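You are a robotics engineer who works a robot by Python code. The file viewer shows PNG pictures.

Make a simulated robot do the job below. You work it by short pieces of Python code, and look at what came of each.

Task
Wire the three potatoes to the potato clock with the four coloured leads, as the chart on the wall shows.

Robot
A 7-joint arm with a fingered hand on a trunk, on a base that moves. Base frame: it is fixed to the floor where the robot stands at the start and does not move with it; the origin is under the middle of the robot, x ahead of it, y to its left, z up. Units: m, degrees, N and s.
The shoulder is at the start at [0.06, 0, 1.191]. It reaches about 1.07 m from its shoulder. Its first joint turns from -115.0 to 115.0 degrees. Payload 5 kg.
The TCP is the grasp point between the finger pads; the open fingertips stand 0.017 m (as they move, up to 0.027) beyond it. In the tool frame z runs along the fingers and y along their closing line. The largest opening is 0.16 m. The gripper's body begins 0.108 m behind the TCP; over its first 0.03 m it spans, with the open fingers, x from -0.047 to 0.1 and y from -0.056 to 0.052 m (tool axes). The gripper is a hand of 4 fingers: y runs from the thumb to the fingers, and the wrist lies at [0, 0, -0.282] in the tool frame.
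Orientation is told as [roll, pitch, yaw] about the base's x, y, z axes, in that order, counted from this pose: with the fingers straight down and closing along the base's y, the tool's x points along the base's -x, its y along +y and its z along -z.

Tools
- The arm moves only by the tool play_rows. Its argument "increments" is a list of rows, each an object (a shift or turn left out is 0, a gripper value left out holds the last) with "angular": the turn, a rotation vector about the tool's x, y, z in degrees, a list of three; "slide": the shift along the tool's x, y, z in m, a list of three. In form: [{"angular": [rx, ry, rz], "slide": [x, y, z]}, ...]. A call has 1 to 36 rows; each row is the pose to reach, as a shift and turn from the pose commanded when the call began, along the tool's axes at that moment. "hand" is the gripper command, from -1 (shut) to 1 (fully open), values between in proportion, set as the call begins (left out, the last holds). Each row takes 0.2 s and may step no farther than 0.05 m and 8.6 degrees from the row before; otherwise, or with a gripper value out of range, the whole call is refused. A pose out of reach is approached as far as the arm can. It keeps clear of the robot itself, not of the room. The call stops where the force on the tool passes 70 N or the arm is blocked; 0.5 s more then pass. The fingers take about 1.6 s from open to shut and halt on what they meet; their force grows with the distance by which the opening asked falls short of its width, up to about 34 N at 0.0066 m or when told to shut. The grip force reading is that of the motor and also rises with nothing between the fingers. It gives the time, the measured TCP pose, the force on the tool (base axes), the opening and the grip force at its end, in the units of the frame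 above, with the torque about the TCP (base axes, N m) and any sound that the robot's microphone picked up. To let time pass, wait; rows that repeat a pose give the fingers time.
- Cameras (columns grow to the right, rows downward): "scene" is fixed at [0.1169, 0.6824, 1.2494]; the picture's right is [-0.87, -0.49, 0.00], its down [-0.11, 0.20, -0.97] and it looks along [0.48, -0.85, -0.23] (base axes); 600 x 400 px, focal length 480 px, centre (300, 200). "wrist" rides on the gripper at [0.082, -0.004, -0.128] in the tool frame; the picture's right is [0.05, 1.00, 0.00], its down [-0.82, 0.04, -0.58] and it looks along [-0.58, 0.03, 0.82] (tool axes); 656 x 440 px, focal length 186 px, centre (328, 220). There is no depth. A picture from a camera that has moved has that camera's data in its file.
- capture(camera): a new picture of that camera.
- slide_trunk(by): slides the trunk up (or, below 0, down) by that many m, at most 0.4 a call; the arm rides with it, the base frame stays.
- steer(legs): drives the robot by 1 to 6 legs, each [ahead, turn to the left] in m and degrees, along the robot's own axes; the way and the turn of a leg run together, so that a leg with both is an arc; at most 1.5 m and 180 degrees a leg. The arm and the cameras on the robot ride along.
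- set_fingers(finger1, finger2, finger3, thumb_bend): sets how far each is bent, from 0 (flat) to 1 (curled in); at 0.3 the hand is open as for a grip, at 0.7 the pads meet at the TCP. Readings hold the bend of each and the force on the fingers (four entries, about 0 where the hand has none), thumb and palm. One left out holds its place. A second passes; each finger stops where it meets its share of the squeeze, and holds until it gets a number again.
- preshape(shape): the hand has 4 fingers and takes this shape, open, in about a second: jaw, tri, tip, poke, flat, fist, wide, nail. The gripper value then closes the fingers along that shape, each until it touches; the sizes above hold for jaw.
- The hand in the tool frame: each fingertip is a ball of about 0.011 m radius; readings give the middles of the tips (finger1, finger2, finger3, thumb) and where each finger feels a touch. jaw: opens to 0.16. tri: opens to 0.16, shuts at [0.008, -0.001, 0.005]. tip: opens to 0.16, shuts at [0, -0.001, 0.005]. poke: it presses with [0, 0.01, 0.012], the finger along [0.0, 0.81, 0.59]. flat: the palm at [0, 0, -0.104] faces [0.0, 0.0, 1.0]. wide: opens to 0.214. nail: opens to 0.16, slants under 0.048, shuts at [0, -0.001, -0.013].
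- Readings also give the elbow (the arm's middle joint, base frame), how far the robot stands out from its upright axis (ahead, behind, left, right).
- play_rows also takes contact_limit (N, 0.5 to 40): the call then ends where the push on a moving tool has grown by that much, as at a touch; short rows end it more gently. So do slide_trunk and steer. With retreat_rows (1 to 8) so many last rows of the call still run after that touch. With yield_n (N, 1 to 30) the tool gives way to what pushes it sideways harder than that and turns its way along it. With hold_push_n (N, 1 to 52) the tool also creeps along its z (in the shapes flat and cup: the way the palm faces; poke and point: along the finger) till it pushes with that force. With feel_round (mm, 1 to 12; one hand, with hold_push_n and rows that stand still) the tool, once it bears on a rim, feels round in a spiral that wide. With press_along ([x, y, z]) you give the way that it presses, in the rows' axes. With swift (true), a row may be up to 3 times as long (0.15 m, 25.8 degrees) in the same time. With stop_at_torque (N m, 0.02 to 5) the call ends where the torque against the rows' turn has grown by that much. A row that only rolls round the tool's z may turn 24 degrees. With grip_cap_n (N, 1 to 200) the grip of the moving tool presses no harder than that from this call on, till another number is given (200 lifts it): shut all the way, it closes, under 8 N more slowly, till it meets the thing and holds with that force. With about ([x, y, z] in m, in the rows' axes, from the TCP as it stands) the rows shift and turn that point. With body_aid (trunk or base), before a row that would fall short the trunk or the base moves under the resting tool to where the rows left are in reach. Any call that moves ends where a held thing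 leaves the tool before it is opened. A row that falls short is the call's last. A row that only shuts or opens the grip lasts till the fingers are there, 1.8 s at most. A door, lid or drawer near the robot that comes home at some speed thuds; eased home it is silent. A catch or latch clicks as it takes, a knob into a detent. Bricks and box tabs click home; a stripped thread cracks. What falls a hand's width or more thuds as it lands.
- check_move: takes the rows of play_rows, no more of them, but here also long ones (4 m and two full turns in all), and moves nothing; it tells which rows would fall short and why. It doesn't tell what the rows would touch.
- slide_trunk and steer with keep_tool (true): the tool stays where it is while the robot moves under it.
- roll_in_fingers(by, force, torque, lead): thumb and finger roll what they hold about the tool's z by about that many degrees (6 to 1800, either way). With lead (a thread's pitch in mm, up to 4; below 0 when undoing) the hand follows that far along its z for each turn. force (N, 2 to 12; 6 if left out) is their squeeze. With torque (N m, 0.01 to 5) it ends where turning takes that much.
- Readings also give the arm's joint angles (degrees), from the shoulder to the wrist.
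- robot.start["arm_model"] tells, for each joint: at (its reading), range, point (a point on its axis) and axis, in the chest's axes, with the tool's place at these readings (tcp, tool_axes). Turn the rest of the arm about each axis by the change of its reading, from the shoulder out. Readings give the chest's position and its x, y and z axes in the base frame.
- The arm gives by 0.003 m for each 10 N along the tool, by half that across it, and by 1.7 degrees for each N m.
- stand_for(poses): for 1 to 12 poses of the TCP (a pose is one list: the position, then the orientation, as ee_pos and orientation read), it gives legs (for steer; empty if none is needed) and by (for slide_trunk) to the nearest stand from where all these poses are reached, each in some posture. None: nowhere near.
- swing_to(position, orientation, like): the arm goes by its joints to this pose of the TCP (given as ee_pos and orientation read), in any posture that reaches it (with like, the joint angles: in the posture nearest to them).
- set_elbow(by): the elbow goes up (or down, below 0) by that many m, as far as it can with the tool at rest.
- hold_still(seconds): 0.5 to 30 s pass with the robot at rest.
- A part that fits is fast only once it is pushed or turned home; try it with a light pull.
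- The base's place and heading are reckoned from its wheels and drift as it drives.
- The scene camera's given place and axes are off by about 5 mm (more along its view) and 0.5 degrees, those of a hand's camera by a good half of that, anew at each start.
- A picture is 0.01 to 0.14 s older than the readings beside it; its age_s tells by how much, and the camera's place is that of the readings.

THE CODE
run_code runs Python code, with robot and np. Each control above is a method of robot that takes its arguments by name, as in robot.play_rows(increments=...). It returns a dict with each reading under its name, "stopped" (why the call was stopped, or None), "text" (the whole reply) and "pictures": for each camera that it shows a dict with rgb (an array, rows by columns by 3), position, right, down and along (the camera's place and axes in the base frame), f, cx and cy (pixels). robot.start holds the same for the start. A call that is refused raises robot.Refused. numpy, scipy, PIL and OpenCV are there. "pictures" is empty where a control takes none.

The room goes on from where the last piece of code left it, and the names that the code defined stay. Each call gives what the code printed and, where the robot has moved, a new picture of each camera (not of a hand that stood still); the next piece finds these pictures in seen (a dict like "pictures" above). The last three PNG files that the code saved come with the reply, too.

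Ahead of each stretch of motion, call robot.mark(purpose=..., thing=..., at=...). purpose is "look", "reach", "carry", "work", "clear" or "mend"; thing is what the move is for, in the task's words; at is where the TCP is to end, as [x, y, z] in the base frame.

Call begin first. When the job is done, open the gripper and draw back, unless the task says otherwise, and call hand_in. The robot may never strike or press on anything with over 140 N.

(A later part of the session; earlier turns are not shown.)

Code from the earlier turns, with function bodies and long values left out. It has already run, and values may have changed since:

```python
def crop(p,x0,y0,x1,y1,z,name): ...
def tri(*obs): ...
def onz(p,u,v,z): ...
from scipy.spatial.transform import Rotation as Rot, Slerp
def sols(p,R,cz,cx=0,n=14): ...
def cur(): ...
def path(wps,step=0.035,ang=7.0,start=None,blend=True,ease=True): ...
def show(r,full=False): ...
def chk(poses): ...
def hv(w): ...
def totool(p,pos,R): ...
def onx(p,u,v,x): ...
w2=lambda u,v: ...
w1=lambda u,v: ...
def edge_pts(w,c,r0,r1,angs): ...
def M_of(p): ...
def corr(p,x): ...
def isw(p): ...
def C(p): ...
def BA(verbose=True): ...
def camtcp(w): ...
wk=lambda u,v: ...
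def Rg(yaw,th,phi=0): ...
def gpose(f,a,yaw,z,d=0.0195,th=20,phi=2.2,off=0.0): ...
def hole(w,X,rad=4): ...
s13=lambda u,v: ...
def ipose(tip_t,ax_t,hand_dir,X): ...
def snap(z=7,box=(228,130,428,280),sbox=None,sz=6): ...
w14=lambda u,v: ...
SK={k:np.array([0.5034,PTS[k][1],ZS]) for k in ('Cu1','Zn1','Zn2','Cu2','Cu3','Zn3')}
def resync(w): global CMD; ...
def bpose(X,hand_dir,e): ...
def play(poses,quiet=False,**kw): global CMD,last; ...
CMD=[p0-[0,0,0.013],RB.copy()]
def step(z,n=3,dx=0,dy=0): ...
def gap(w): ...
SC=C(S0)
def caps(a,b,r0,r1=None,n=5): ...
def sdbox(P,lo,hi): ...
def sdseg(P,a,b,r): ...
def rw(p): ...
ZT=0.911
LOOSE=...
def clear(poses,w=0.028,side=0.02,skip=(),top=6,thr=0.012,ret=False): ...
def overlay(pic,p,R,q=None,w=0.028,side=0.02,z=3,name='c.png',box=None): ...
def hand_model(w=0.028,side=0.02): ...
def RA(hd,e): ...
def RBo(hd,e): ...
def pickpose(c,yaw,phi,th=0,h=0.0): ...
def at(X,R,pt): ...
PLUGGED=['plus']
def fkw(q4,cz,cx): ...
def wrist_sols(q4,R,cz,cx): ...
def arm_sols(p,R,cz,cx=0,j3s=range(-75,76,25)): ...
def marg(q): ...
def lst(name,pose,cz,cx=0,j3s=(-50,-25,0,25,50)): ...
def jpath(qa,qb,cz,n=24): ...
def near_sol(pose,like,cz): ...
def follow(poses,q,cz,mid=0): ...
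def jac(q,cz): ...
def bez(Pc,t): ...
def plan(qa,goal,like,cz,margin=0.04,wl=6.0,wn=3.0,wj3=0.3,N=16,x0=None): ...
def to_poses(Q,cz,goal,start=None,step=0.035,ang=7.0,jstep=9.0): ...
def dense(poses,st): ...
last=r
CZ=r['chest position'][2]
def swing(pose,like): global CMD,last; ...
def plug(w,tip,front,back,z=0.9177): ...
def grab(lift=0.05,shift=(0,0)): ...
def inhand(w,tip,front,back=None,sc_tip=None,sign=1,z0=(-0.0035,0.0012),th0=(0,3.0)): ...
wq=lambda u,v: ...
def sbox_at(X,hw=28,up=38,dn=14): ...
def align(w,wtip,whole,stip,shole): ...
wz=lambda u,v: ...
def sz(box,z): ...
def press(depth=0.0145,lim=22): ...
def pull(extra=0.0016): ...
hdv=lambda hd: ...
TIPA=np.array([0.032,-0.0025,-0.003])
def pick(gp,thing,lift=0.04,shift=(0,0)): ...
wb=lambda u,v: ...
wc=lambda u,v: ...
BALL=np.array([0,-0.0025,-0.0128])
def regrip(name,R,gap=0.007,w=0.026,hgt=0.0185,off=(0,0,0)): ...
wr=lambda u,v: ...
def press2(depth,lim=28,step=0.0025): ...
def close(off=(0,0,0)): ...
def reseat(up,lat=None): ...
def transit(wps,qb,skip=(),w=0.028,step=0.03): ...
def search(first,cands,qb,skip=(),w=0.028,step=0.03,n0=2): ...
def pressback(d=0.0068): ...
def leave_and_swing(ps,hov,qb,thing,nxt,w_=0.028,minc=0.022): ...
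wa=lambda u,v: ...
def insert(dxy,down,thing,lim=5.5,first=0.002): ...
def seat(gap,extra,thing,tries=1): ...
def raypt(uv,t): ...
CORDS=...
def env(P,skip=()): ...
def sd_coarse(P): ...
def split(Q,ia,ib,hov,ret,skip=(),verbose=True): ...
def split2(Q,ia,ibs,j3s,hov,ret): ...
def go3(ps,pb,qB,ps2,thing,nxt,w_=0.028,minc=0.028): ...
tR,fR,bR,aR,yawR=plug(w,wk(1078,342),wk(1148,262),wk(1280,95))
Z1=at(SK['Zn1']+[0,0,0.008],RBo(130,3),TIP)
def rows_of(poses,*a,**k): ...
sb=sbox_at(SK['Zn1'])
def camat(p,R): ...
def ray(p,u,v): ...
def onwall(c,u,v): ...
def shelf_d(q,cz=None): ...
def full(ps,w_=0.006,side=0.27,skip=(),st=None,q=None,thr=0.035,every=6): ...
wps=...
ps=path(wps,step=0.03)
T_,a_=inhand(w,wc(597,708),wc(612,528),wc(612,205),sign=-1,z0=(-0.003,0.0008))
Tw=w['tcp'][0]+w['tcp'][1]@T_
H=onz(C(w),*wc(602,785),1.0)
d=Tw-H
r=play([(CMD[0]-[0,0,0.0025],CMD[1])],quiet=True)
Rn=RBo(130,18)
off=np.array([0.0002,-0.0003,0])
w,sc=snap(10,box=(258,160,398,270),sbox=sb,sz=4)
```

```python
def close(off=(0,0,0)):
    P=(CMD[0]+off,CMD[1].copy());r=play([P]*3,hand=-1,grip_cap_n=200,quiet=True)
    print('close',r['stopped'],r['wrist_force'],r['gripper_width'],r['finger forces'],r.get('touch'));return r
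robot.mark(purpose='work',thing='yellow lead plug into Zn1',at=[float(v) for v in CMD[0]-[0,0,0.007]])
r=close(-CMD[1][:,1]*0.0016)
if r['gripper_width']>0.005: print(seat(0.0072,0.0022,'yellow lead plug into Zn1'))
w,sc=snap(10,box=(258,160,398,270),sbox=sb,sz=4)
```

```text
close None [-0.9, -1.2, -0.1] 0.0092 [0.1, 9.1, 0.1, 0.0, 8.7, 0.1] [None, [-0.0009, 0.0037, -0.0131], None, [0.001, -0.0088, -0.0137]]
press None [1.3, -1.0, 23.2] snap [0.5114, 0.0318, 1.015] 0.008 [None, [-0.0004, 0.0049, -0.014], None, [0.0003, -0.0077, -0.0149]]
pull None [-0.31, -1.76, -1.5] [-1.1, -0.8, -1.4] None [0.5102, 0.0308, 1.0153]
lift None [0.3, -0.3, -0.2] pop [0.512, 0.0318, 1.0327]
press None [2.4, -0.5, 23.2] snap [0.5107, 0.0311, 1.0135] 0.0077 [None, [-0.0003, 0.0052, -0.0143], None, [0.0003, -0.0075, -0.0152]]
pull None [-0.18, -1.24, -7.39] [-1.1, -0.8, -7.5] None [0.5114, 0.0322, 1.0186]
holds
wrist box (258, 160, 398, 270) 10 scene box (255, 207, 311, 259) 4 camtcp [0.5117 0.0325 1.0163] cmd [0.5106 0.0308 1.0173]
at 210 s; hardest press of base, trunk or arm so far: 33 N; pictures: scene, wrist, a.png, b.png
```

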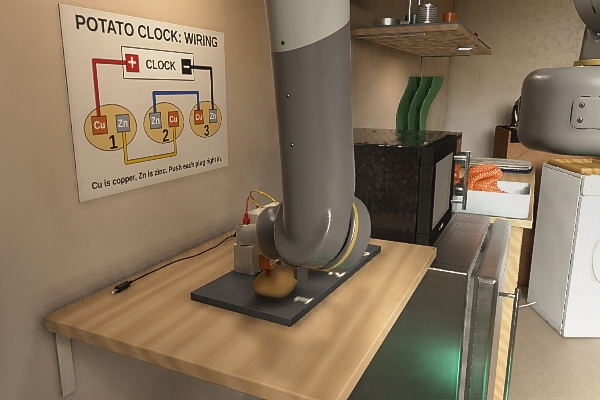

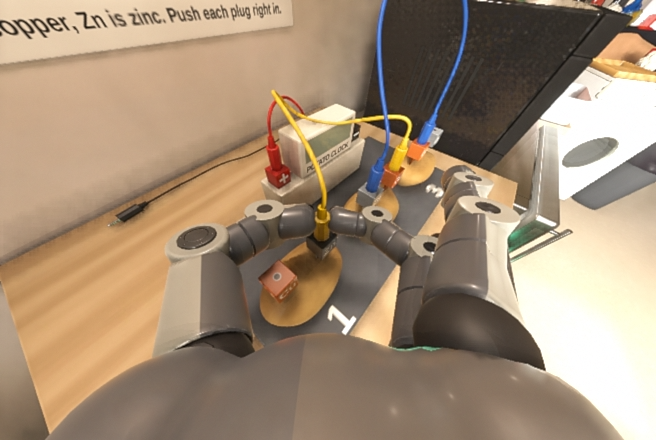

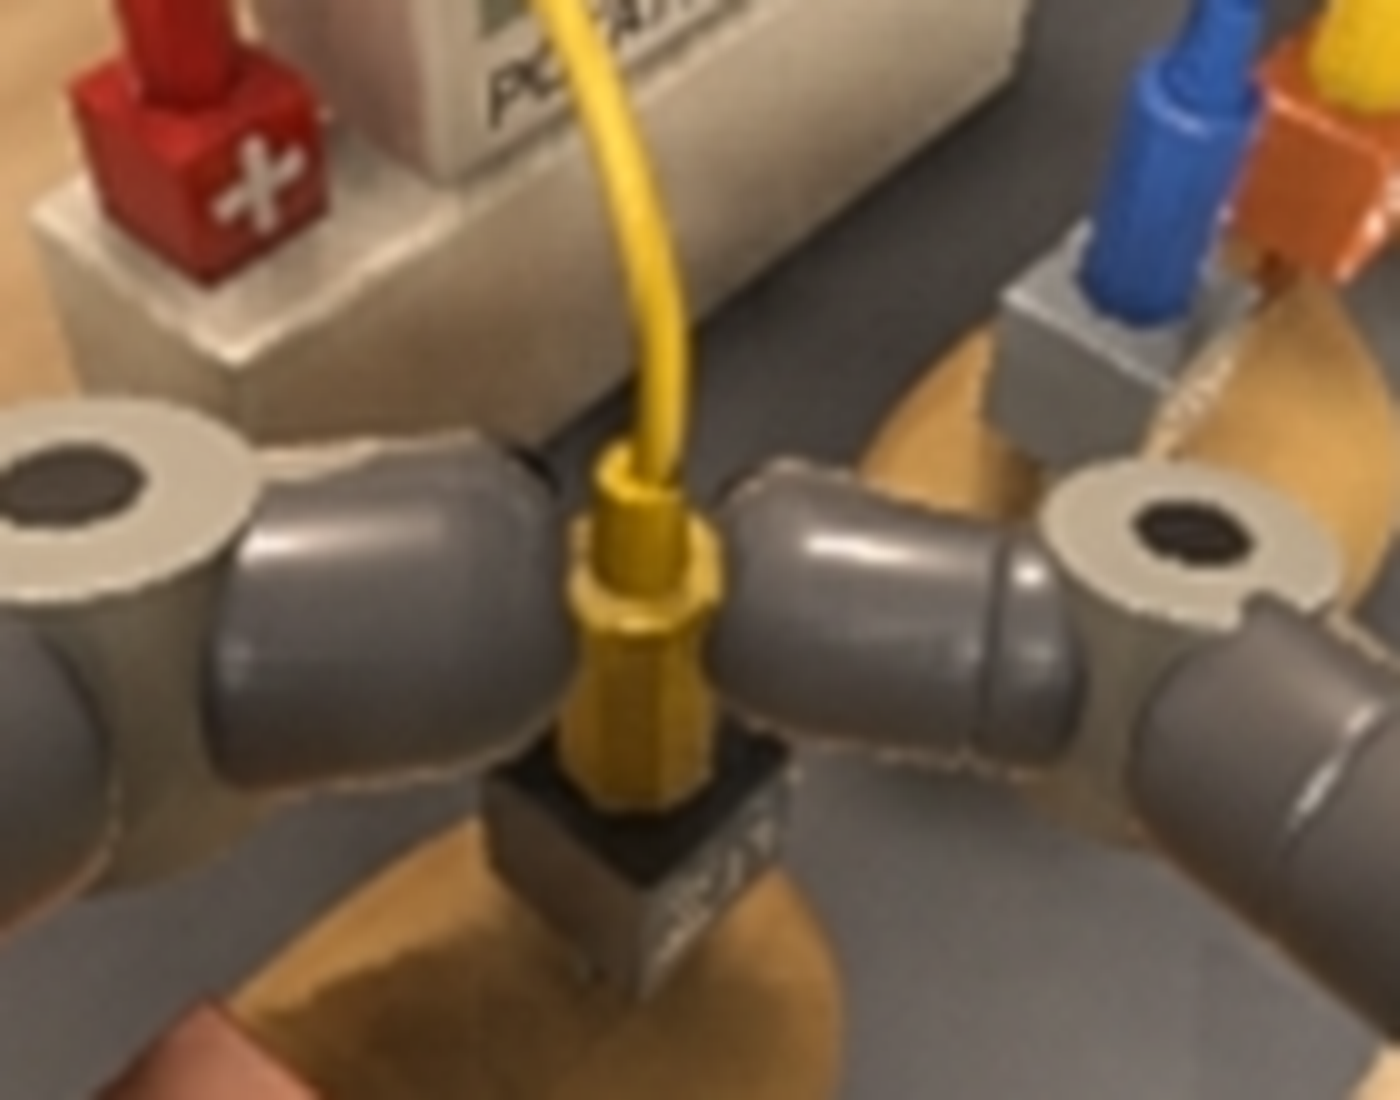

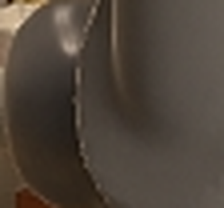

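```python
PLUGGED.append('Zn1')
crop(w,250,70,430,230,7,'a.png');crop(sc,220,170,300,250,12,'b.png')
print(tri((C(w),274,91),(SC,251,190)))
CORDS['yel']=np.array([[0.503,0.0415,1.04],[0.512,0.04,1.065],[0.55,0.03,1.088],[0.59,0.01,1.082],[0.60,-0.015,1.055],[0.58,-0.045,1.04],[0.53,-0.075,1.056],[0.503,-0.0835,1.04]])
CORDS['blk']=np.array([[0.759,0.14,0.915],[0.775,0.05,0.913],[0.783,-0.05,0.913],[0.773,-0.14,0.914],[0.7725,-0.175,0.917]])
for y_ in(100,107,114,121):
    gp=pickpose(fR-aR*0.0165,y_,5.5);print(y_,end=': ');clear(gp,skip=('redR','table','red'),thr=0.03,top=7);print('   half',end=' ');clear(gp,w=0.006,side=0.12,skip=('redR','table','red'),thr=0.02,top=7)
lst('redR',pickpose(fR-aR*0.0165,110,5.5),CZ)
for hd in(100,110,120):
    print(hd,end=' ');clear(at(SK['Cu1']-[0,0,0.008],RA(hd,3),TIPA),w=0.026,thr=0.025,top=7);print('    ',end='');clear(at(SK['Cu1']+[0,0,0.0165],RA(hd,18),BALL),w=0.026,thr=0.025,top=7)
lst('Cu1A',at(SK['Cu1']+[0,0,0.008],RA(110,3),TIPA),CZ)
```

```text
(array([0.5889, 0.0073, 1.0757]), [0.0011, 0.0011])
100: f3/clock -14mm@0  f3/cminus 2mm@0  f1/board 3mm@0  f3/board 3mm@0  thumb/blkR 3mm@0  thumb/blk 5mm@0  thumbtip/blk 8mm@0
   half f3/clock -13mm@0  f1/board -6mm@0  f3/board -6mm@0  f3/cminus 6mm@0  thumb/blkR 11mm@0  thumb/blk 14mm@0  thumbtip/blkR 15mm@0
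107: f3/clock -5mm@0  f1/board 3mm@0  f3/board 3mm@0  thumb/blk 6mm@0  thumb/blkR 8mm@0  thumbtip/blk 9mm@0  f3/cminus 9mm@0
   half f1/board -6mm@0  f3/board -6mm@0  f3/clock -4mm@0  f3/cminus 11mm@0  thumb/blkR 13mm@0  thumb/blk 15mm@0  thumbtip/blk 18mm@0
114: f1/board 3mm@0  f3/board 3mm@0  f3/clock 4mm@0  thumb/blk 8mm@0  thumbtip/blk 11mm@0  thumb/blkR 13mm@0  f3/cminus 18mm@0
   half f1/board -6mm@0  f3/board -6mm@0  f3/clock 4mm@0  thumb/blk 16mm@0  thumb/blkR 17mm@0  f3/cminus 19mm@0  thumbtip/blk 20mm@0
121: f3/board 3mm@0  f1/board 5mm@0  thumb/blk 10mm@0  f3/clock 13mm@0  thumbtip/blk 14mm@0  thumb/blkR 18mm@0  thumb/wall 22mm@0
   half f3/board -6mm@0  f1/board -6mm@0  f3/clock 12mm@0  thumb/blk 18mm@0
redR      [-11,85,-50,62,38,72,101] [0,76,-25,62,11,61,117] [13,73,0,62,-19,58,134] [26,76,25,62,-52,63,148] [37,85,50,62,-85,76,154]
redR      [-11,85,-50,62,-102,-72,-38] [0,76,-25,62,-136,-61,-30] X[13,73,0,62,-169,-58,-15] X[26,76,25,62,162,-63,2] [37,85,50,62,137,-76,16]
100 cam/table 11mm@0  thumbtip/cCu1 16mm@0  f2tip/cCu1 17mm@0
    thumbtip/cCu1 9mm@0  f2tip/cCu1 11mm@0
110 cam/table 11mm@0  thumbtip/cCu1 16mm@0  f2tip/cCu1 16mm@0
    thumbtip/cCu1 8mm@0  f2tip/cCu1 10mm@0  thumbtip/cZn1 24mm@0
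120 cam/table 11mm@0  thumbtip/cCu1 16mm@0  f2tip/cCu1 16mm@0
    thumbtip/cCu1 8mm@0  f2tip/cCu1 9mm@0  thumbtip/cZn1 21mm@0  thumbtip/pZn1 24mm@0  thumb/cCu1 25mm@0
Cu1A      [-87,95,-50,94,-30,74,22] [-67,80,-25,94,-69,88,42] [-45,75,0,94,-101,112,44] [-23,80,25,94,-143,147,27]
Cu1A      X[-87,95,-50,94,-169,-74,-116] X[-67,80,-25,94,163,-88,-86] [-45,75,0,94,151,-112,-63] [-23,80,25,94,155,-147,-35]
at 210 s; hardest press of base, trunk or arm so far: 33 N; pictures: a.png, b.png
```

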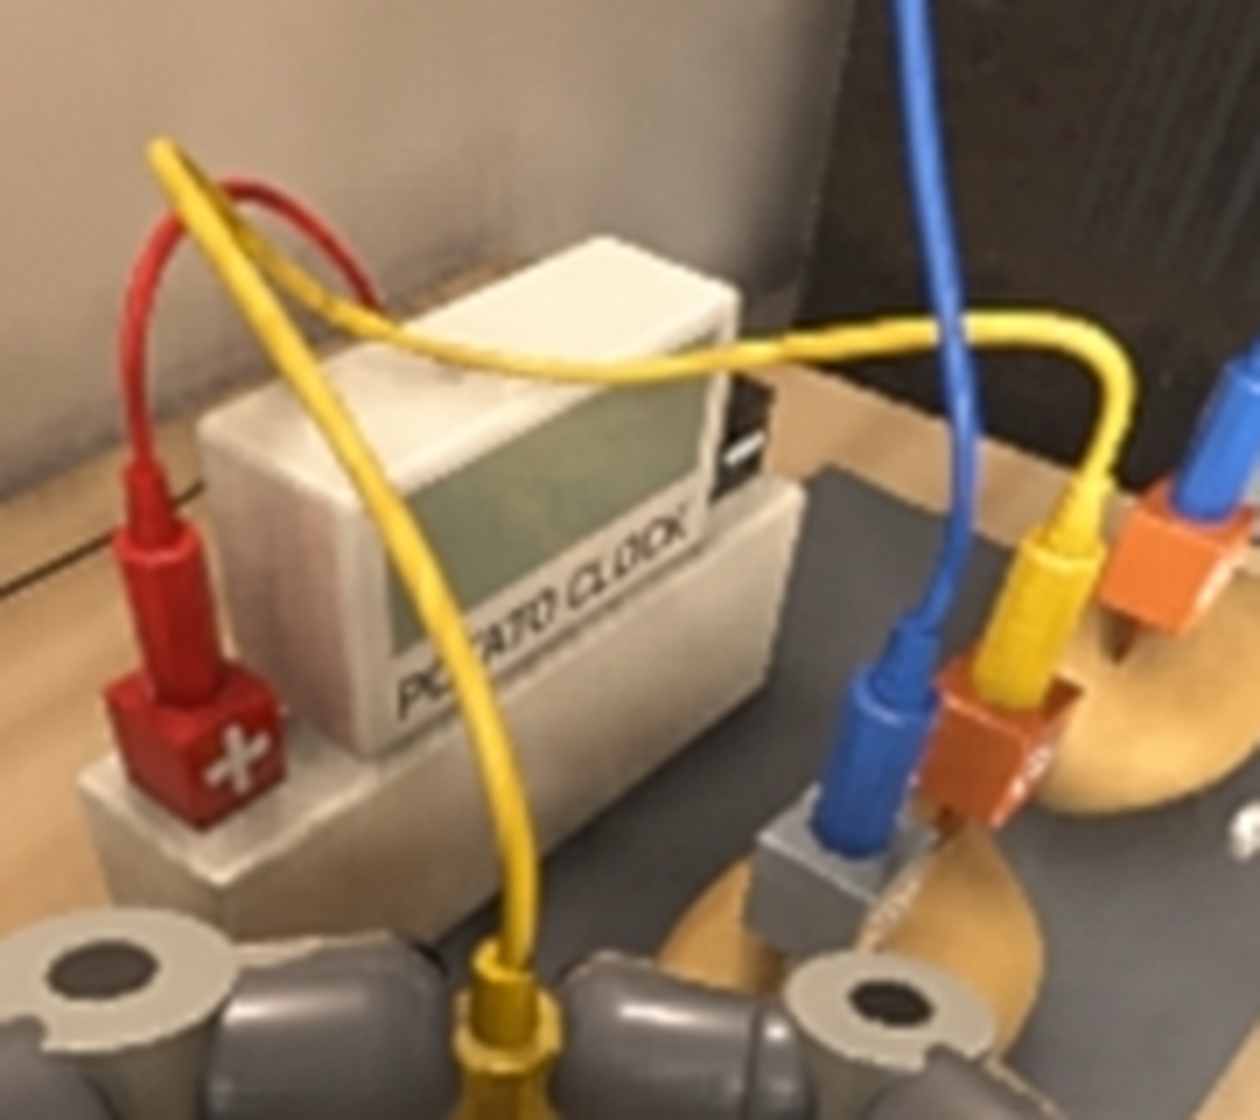

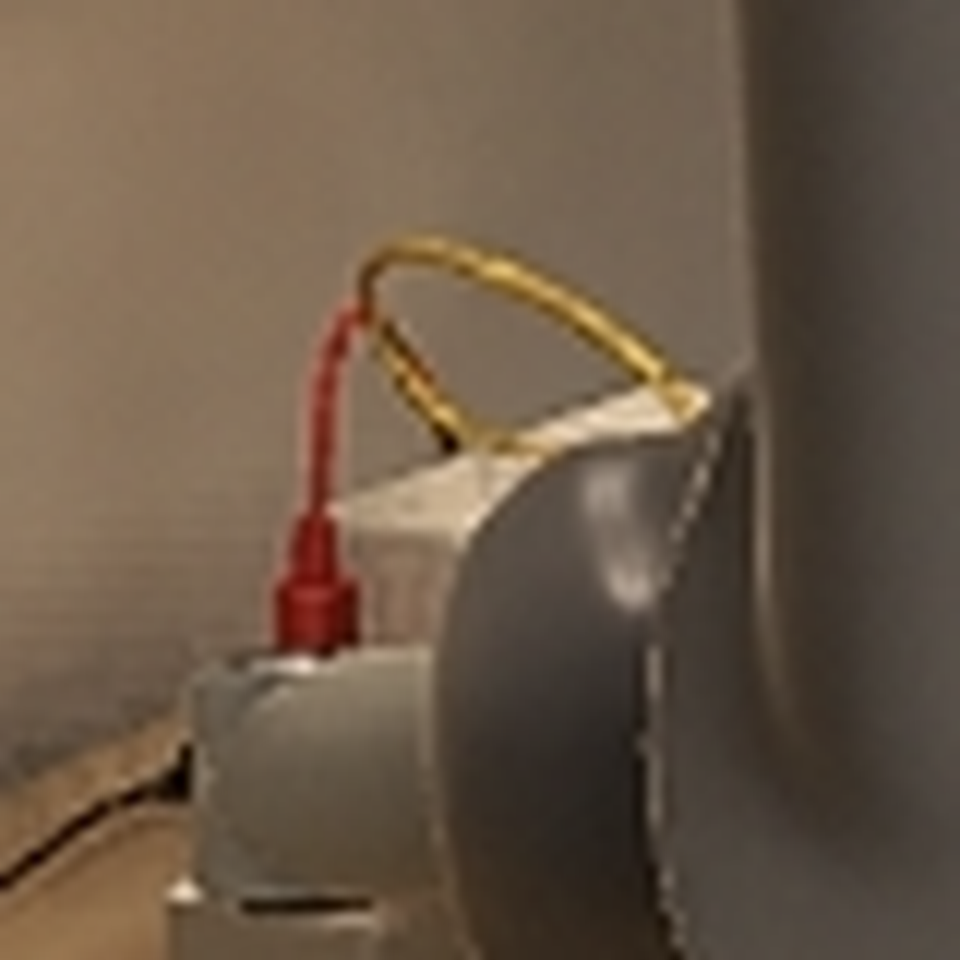

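```python
def Rt(yaw,tau=0,phi=0): return Rot.from_euler('y',-tau,degrees=True).as_matrix()@Rg(yaw,0,phi)
qn=np.array(last['joint angles']);R=CMD[1].copy();p0=CMD[0]-[0,0,0.0032]
gp=pickpose(fR-aR*0.0165,119,5.5);hov=(gp[0]+[0,0,0.045],gp[1])
A=np.array
wps=[(p0+hdv(130)*0.036+[0,0,0.014],R),(A([0.465,0.125,1.09]),RBo(105,42)),(A([0.51,0.195,1.075]),Rg(40,8)),(A([0.555,0.21,1.06]),Rt(-25)),(A([0.595,0.205,1.05]),Rt(-80,3)),(A([0.645,0.16,1.045]),Rt(-135,8)),(A([0.70,0.04,1.04]),Rt(-178,12)),(A([0.708,-0.10,1.025]),Rt(-208,8,3)),hov]
ps=path(wps,start=(p0,R),step=0.035,ang=8.2)
qe=full(ps,w_=0.028,side=0.02,st=(p0,R),every=10)
full(ps[3:-3],w_=0.028,side=0.02,st=ps[2],q=follow(dense(ps[:3],(p0,R)),qn,CZ)[-1][0],every=1)
rr=rows_of(ps[:26]);print(max(np.linalg.norm(np.diff([r_['angular'] for r_ in rr],axis=0),axis=1)))
```

```text
thumb/cCu1 11mm@0  thumbtip/pZn1 13mm@0  f2tip/pZn1 13mm@0  thumbtip/cCu1 14mm@0  cam/wall 16mm@44  thumbtip/cZn1 20mm@0  thumbtip/yel 20mm@0
51 rows; ok True shelf mm [206, 164, 110, 75, 67, 67, 67, 66, 64, 62, 51, 48, 104] min 46
   [-49,65,-7,121,-108,77,-106] [-35,44,9,114,-74,76,-130] [-21,41,14,105,-53,68,-118] [-10,39,18,106,-32,52,-98] [-15,40,10,105,-21,44,-65] [-22,41,0,103,-10,40,-32] [-29,44,-10,100,1,39,-2] [-32,47,-20,99,14,37,26] [-27,50,-26,97,28,36,46] [-18,59,-37,87,33,48,66] [-10,77,-45,66,30,70,95]
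cam/wall 16mm@41  f3/clock 32mm@40  f1/wall 32mm@31  thumb/wall 34mm@44
45 rows; ok True shelf mm [193, 138, 93, 71, 67, 68, 67, 66, 64, 63, 53, 46, 76] min 46
   [-45,53,1,120,-93,76,-117] [-15,67,-41,79,32,58,79]
9.60068528308801
at 210 s; hardest press of base, trunk or arm so far: 33 N; pictures: none, as the robot has not moved
```

```python
wps[6]=(A([0.692,0.04,1.04]),Rt(-178,13));wps[7]=(A([0.70,-0.10,1.025]),Rt(-208,9,3))
robot.mark(purpose='work',thing='yellow lead plug into Zn1',at=[float(v) for v in p0])
pressback(0.0072)
psA=path(wps[:5],start=(p0,R),step=0.035,ang=8.2);psB=path(wps[5:],start=wps[4],step=0.035,ang=8.2);print(len(psA),len(psB))
robot.mark(purpose='clear',thing='yellow lead plug in Zn1',at=[float(v) for v in wps[4][0]])
r=play([(p0,R)]*2+psA,hand=hv(0.028))
w,sc=snap(4,box=(228,60,578,320))
if not r['stopped']: full(psB,w_=0.028,side=0.02)
```

```text
press back None [1.7, -1.8, 13.4] None
31 22
stopped: None
clock 218.5; ee_pos [0.5952, 0.2054, 1.0511]; orientation [3.0, -0.5, -80.1]; wrist_force [0.4, 0.1, 0.1]; moment [-0.01, 0.03, -0.02]; gripper_width 0.0283; grasp_force 0.0; bend [0.02, 0.68, 0.01, 0.53]; finger forces [0.0, 0.0, 0.0, 0.0, 0.0, 0.0]; fingertips [[0.0302, 0.123, -0.0131], [0.0, 0.0249, -0.0123], [-0.0296, 0.1257, -0.0152], [-0.0001, -0.0267, -0.0138]]; joint angles [-27.6, 43.7, -7.6, 100.3, -2.4, 39.0, -4.2]
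   joints allow a turn about the tool's z of [240.0, -210.0]
   hardest press of base, trunk or arm so far 33 N
   stops so far 1
wrist box (228, 60, 578, 320) 4 scene box (101, 172, 241, 292) 6 camtcp [0.5947 0.2052 1.0512] cmd [0.595 0.205 1.05 ]
thumb/wall 21mm@21  wrist/wall 24mm@21  f3/clock 27mm@13  cam/wall 27mm@15  f3/cminus 30mm@21  f1/wall 32mm@5  f3/red 33mm@11
22 rows; ok True shelf mm [65, 64, 64, 63, 62, 59, 56, 54, 51, 47, 48, 64, 88, 120] min 46
   [-28,44,-8,100,-2,39,-3] [-29,45,-14,100,7,37,16] [-31,47,-21,98,16,36,34] [-26,48,-24,99,27,33,46] [-21,53,-30,95,33,38,59] [-16,63,-39,83,32,52,76] [-10,77,-44,66,29,70,96]
at 219 s; hardest press of base, trunk or arm so far: 33 N; pictures: scene, wrist, a.png, b.png
```

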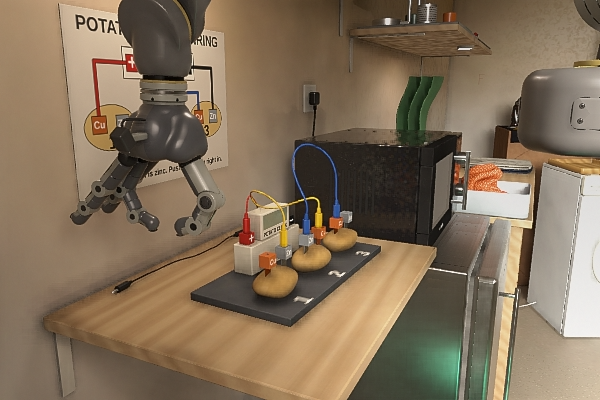

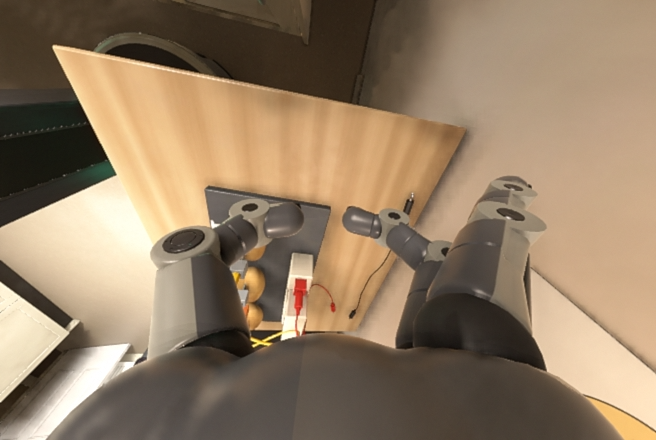

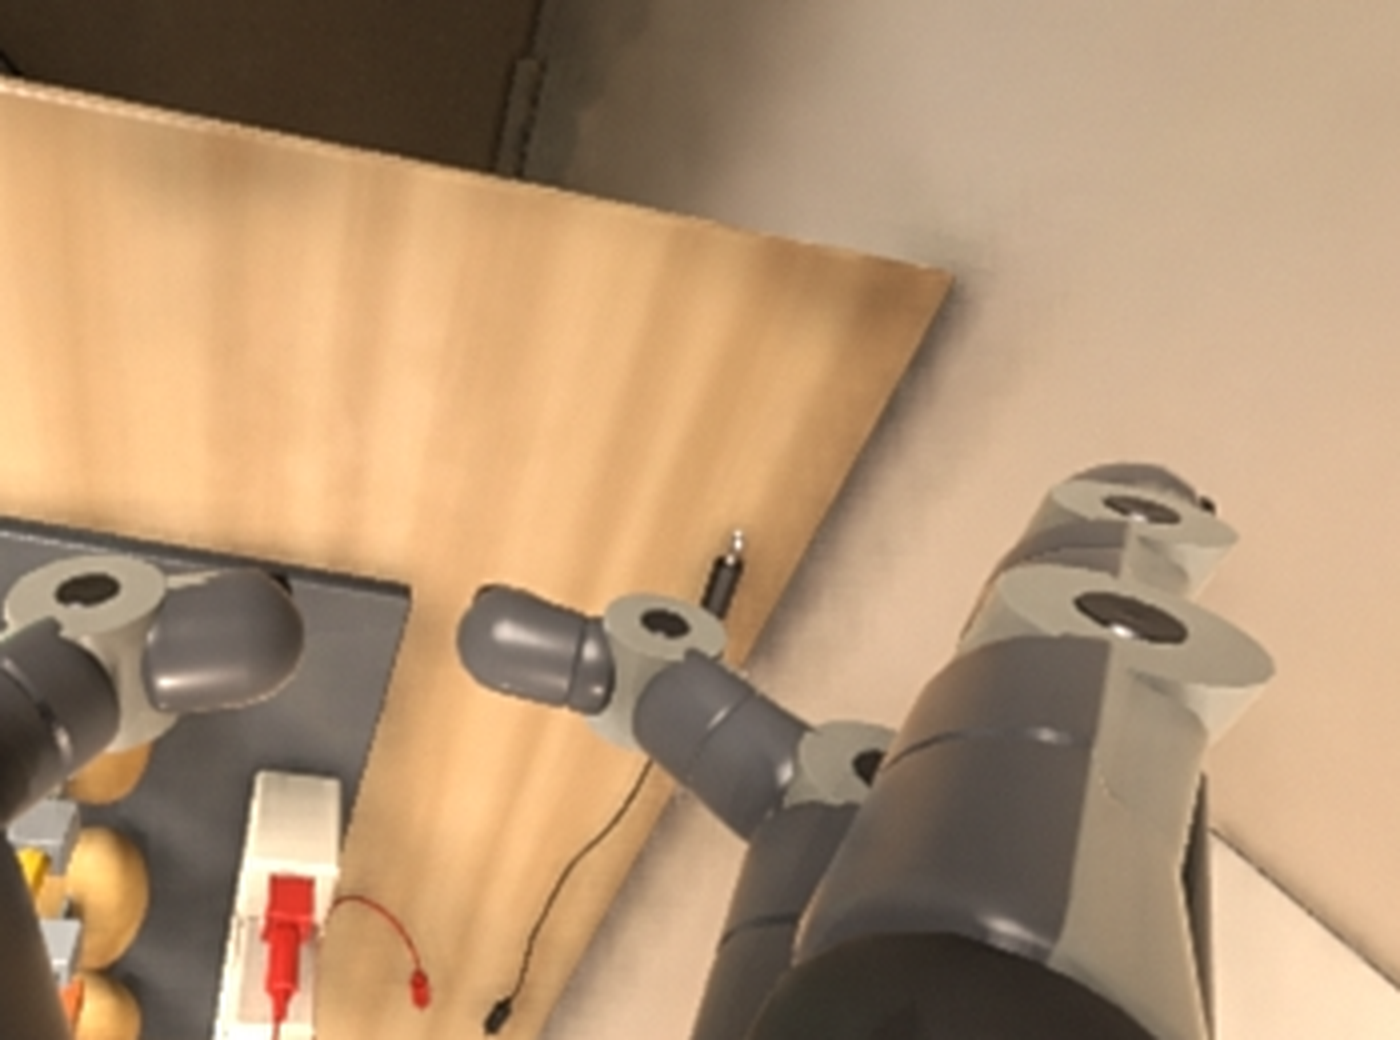

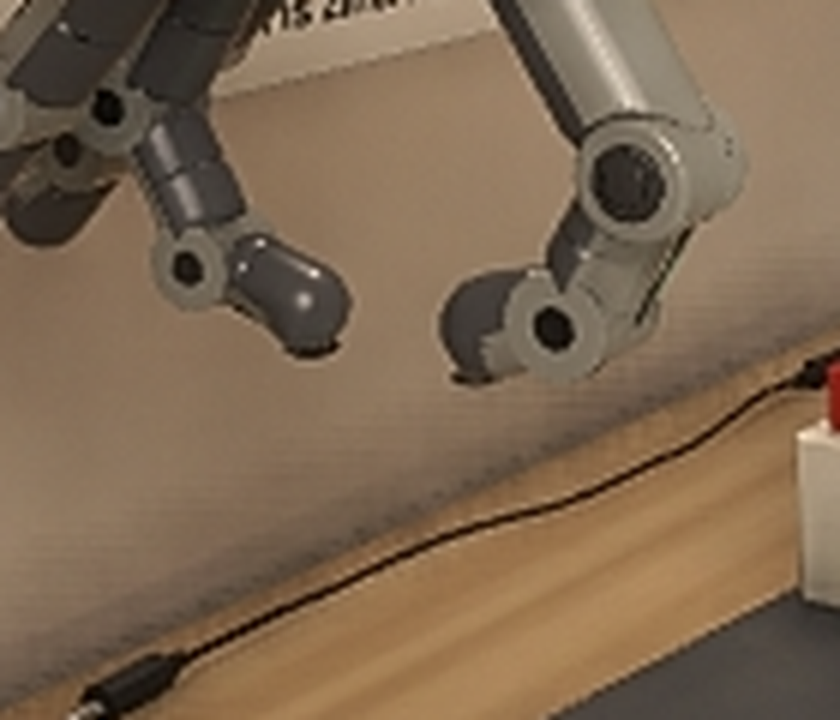

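```python
w5=sz((228,60),4);wL=w
print([onz(C(w),*w5(*uv),ZT).round(4) for uv in((952,275),(750,655),(540,1035))],'blkL tip',onz(C(w),*w5(739,532),0.9177),'front',onz(C(w),*w5(729,565),0.9177),'blkR',onz(C(w),*w5(505,1003),0.9177),onz(C(w),*w5(492,1028),0.9177))
robot.mark(purpose='reach',thing='red lead, loose plug',at=[float(v) for v in hov[0]])
r=play(psB)
w,sc=snap()
```

```text
[array([0.7813, 0.2836, 0.911 ]), array([0.7932, 0.1213, 0.911 ]), array([ 0.813 , -0.2307,  0.911 ])] blkL tip [0.7517 0.1817 0.9177] front [0.7551 0.1668 0.9177] blkR [ 0.7679 -0.1787  0.9177] [ 0.769  -0.2122  0.9177]
stopped: None
clock 223.3; ee_pos [0.7029, -0.1664, 0.9568]; orientation [5.8, 0.0, 119.0]; wrist_force [0.1, 0.0, -0.1]; moment [0.03, 0.02, -0.01]; gripper_width 0.0283; grasp_force 0.0; bend [0.02, 0.68, 0.01, 0.53]; finger forces [0.1, 0.1, 0.1, 0.1, 0.1, 0.0]; fingertips [[0.0302, 0.123, -0.0131], [0.0, 0.0249, -0.0123], [-0.0296, 0.1257, -0.0152], [-0.0001, -0.0267, -0.0138]]; joint angles [-9.9, 76.7, -43.6, 65.8, 28.2, 69.4, 96.2]
   joints allow a turn about the tool's z of [90.0, -310.0]
   hardest press of base, trunk or arm so far 33 N
   stops so far 1
wrist box (228, 130, 428, 280) 7 scene box (188, 163, 328, 283) 6 camtcp [ 0.7026 -0.1654  0.9578] cmd [ 0.7038 -0.1672  0.9565]
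at 223 s; hardest press of base, trunk or arm so far: 33 N; pictures: scene, wrist, a.png, b.png
```

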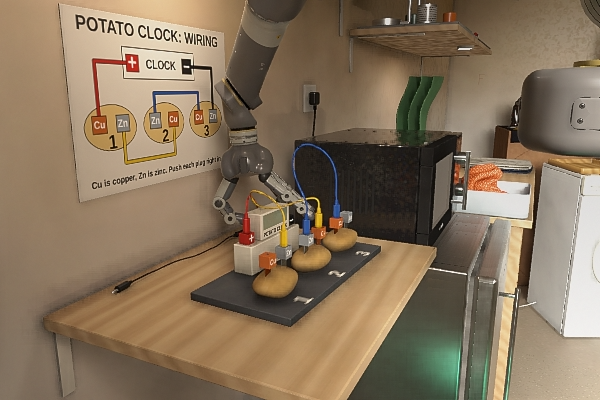

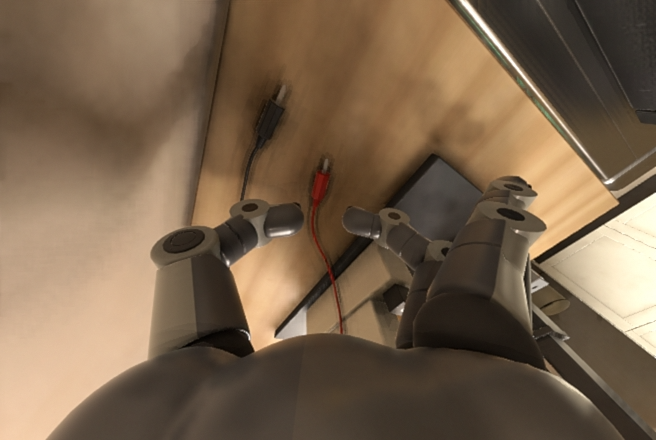

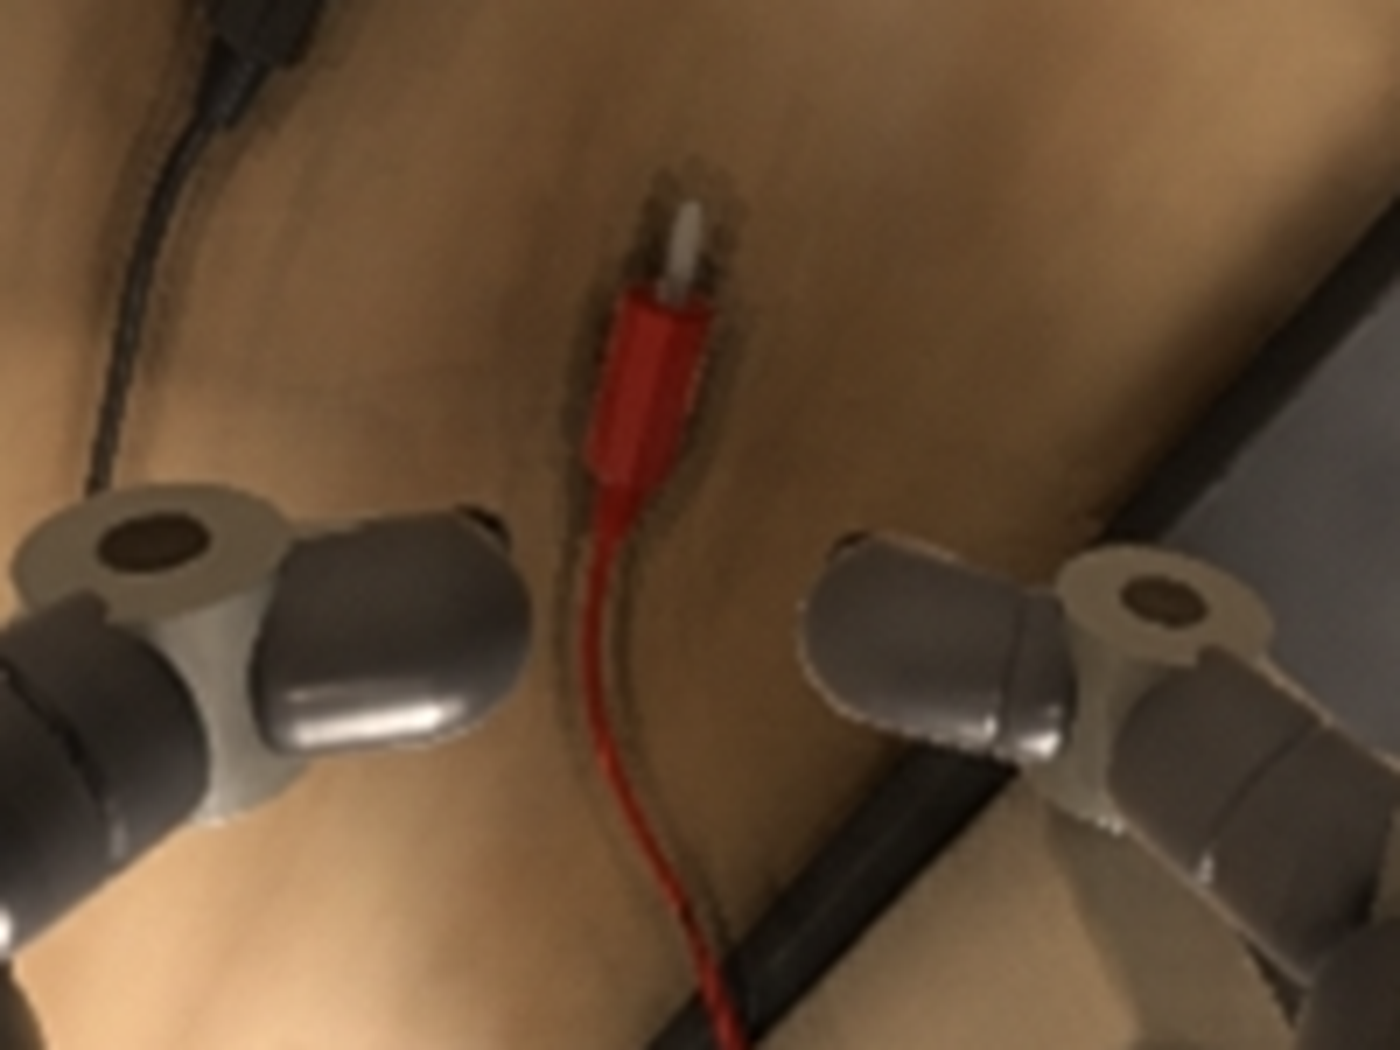

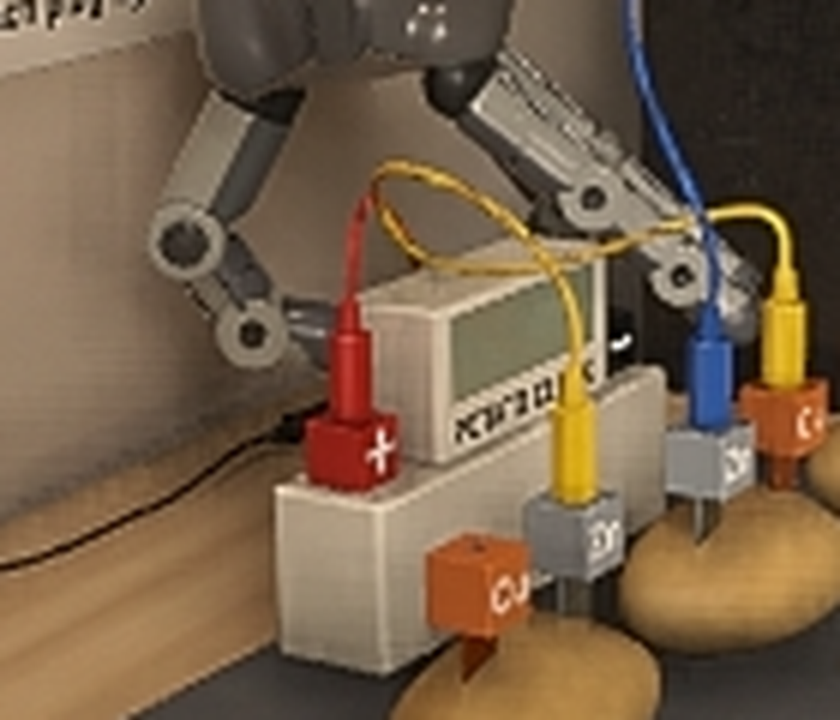

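```python
t_,f_,b_,a_,yaw=plug(w,wk(691,203),wk(668,302),wk(628,468))
tK,fK,bK,aK,yawK=plug(w,(283.5,85),(277,102),(264,136))
LOOSE['blkR']=(tK,bK-aK*0.01)
gp=pickpose(f_-a_*0.016,118,5.5);print(gp[0]);clear(gp,skip=('redR','red'),thr=0.02,top=9)
if np.linalg.norm(gp[0][:2]-CMD[0][:2])<0.006:
    r=pick(gp,'red lead, loose plug',lift=0.05,shift=(0,0.003))
    w,sc=snap(14,box=(278,150,378,240))
```

```text
tip [ 0.7124 -0.1929  0.9177] front [ 0.7081 -0.1801  0.9177] back [ 0.7002 -0.1559  0.9177] pin 0.0135 body 0.0255 yawA 108.2
tip [ 0.7669 -0.222   0.9177] front [ 0.7667 -0.2101  0.9177] back [ 0.7663 -0.183   0.9177] pin 0.0119 body 0.0271 yawA 90.9
[ 0.7014 -0.1658  0.9115]
thumbtip/table -0mm@0  f3/board 3mm@0  f1/board 3mm@0  f2tip/table 4mm@0  thumb/table 5mm@0  f3/clock 7mm@0  thumb/blk 11mm@0  thumb/blkR 14mm@0  thumbtip/blk 15mm@0
down stopped in row 3: the force on the tool changed by as much as was asked; the commanded pose now lies on the row's line, as far along as the tool got [0.7038, -0.1636, 0.9122] [0.3, 0.7, 2.4]
stopped: None
clock 227.5; ee_pos [0.7003, -0.1668, 0.9127]; orientation [6.0, 0.0, 117.8]; wrist_force [-1.8, -1.2, 5.5]; moment [-0.24, 0.38, -0.01]; gripper_width 0.0055; grasp_force 8.4; bend [0.06, 0.74, 0.08, 0.58]; finger forces [2.4, 4.8, 2.2, 0.0, 4.6, 0.0]; fingertips [[0.03, 0.1189, -0.0094], [0.0, 0.0109, -0.0115], [-0.0301, 0.1183, -0.0091], [-0.0001, -0.0171, -0.0142]]; joint angles [-8.8, 81.3, -42.6, 62.7, 30.1, 67.2, 98.6]
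   touch [[0.0295, 0.1172, -0.0005], [0.0023, 0.0029, -0.0065], [-0.0293, 0.1169, -0.0008], [0.0004, -0.0077, -0.0096]]
   joints allow a turn about the tool's z of [90.0, -310.0]
   hardest press of base, trunk or arm so far 33 N
   stops so far 1
stopped: None
clock 229.2; ee_pos [0.7008, -0.163, 0.9602]; orientation [5.4, -0.1, 118.0]; wrist_force [0.1, -0.5, 0.2]; moment [-0.01, 0.06, 0.01]; gripper_width 0.002; grasp_force 19.7; bend [0.22, 0.74, 0.25, 0.59]; finger forces [0.0, 16.6, 0.0, 0.0, 16.5, 0.0]; fingertips [[0.0305, 0.0995, 0.0014], [0.0, 0.0103, -0.0117], [-0.0303, 0.0969, 0.0048], [-0.0001, -0.0171, -0.0142]]; joint angles [-10.3, 75.8, -43.4, 67.1, 28.4, 68.9, 96.9]
   touch [None, [-0.0001, 0.0024, -0.0043], None, [0.0005, -0.0081, -0.0047]]
   joints allow a turn about the tool's z of [90.0, -310.0]
   hardest press of base, trunk or arm so far 33 N
   stops so far 1
wrist box (278, 150, 378, 240) 14 scene box (188, 162, 328, 282) 6 camtcp [ 0.7023 -0.1614  0.9616] cmd [ 0.7003 -0.1638  0.9627]
at 229 s; hardest press of base, trunk or arm so far: 33 N; pictures: scene, wrist, a.png, b.png
```

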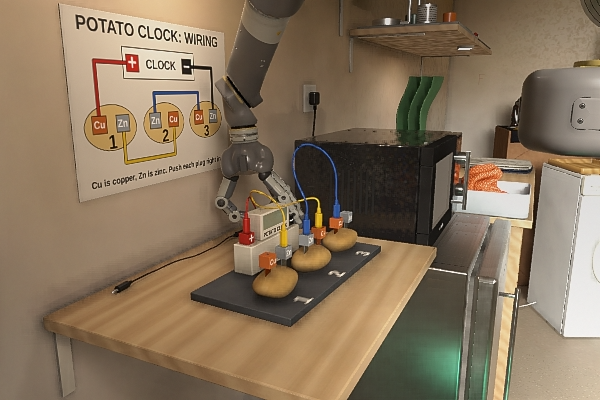

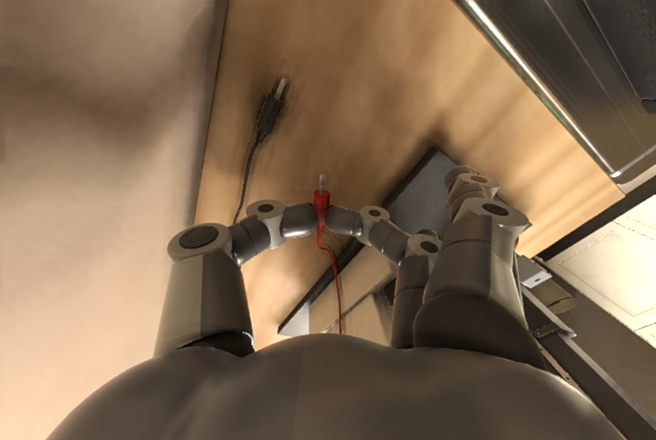

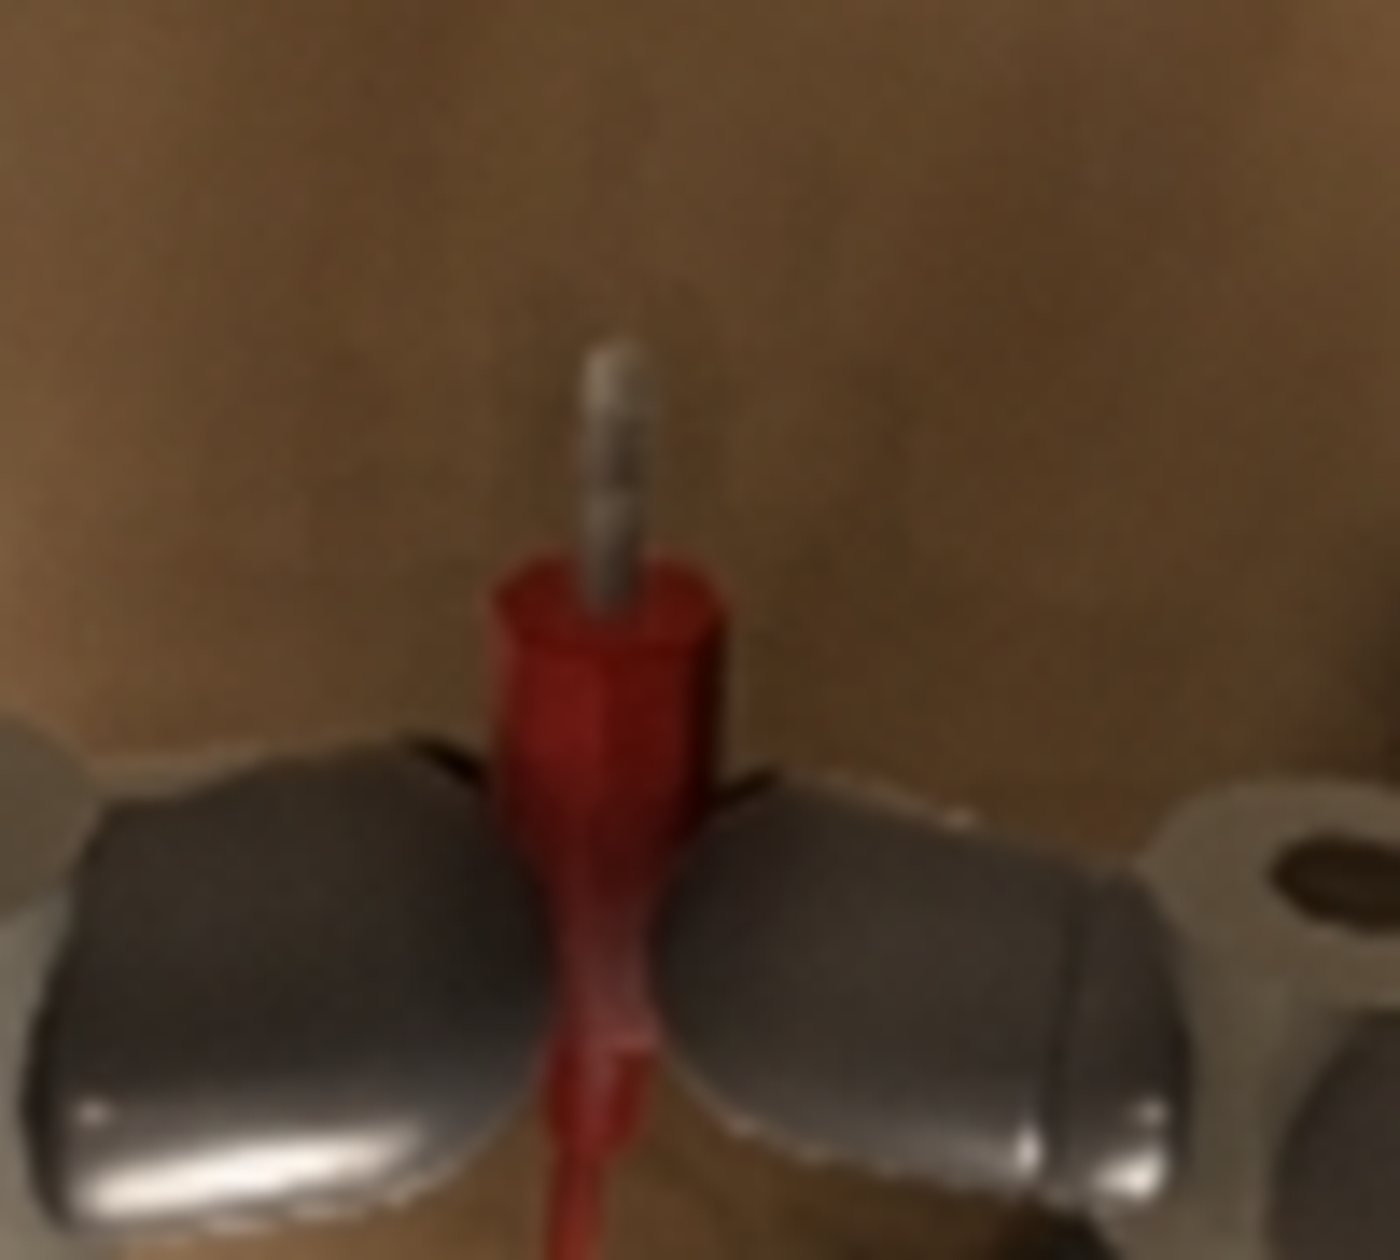

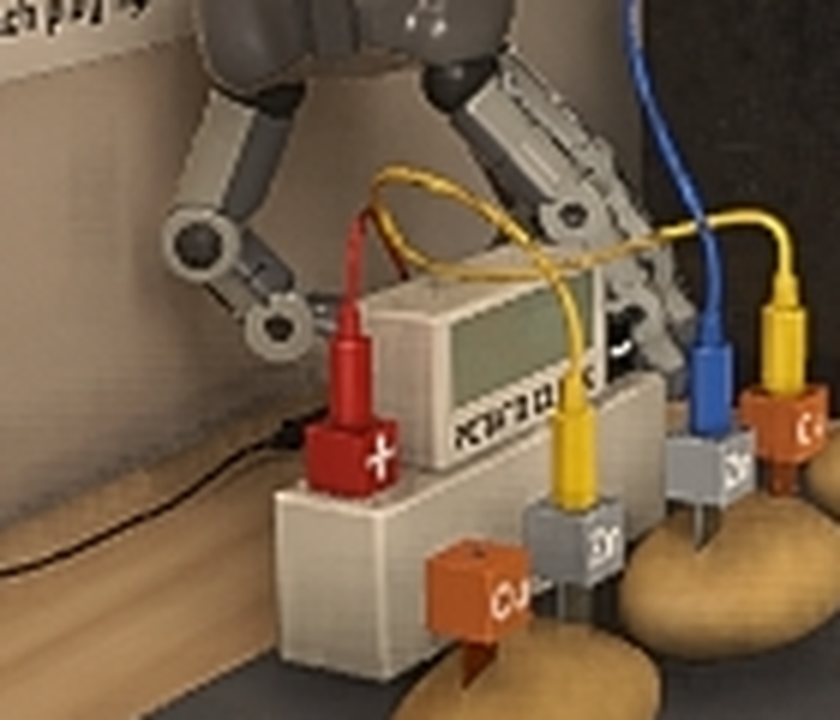

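```python
TIP,ax=inhand(w,wa(618,338),wa(608,600),sign=1,z0=(-0.004,0.001),th0=(0,1.5))
LOOSE.pop('redR',None);CORDS.pop('red',None)
C1=at(SK['Cu1']+[0,0,0.008],RA(110,3),TIP)
wps=[(A([0.70,-0.11,1.03]),Rt(-210,9,3)),(A([0.69,0.04,1.055]),Rt(-178,13)),(A([0.635,0.15,1.075]),Rt(-130,8)),(A([0.555,0.15,1.09]),Rg(-88,-45)),(C1[0]+[0.004,0.015,0.028],RA(108,10)),C1]
ps=path(wps,step=0.033,ang=7.8);full(ps,every=8);chk(ps)
```

```text
front [ 0.0176 -0.0025 -0.004 ] tip [ 0.0319 -0.0025 -0.004 ] theta 0.0 skew 0.1 res [-0.   0.1  0.  -0.1 -0.   0.   0. ]
f3/clock 15mm@0  f3/cminus 21mm@0  cam/table 27mm@30  cam/wall 29mm@6  thumbtip/cCu1 29mm@30  f2tip/cCu1 30mm@30  thumb/wall 32mm@0
31 rows; ok True shelf mm [109, 70, 45, 45, 49, 51, 54, 58, 71, 97, 136, 207, 291] min 44
   [-11,74,-43,69,28,68,95] [-15,60,-37,86,32,49,73] [-22,50,-29,97,32,37,58] [-27,45,-24,100,24,34,45] [-30,43,-20,101,13,37,31] [-44,48,-28,95,-8,54,29] [-54,54,-32,91,-26,69,22] [-67,65,-36,94,-39,74,24] [-78,84,-39,96,-49,78,33] [-78,87,-38,95,-49,79,34]
every row is in reach
fingertips at the last pose, as now bent (base frame): [[0.601, 0.12, 1.01], [0.513, 0.099, 1.039], [0.6, 0.113, 1.069], [0.486, 0.092, 1.039]]
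at 229 s; hardest press of base, trunk or arm so far: 33 N; pictures: scene, wrist
```

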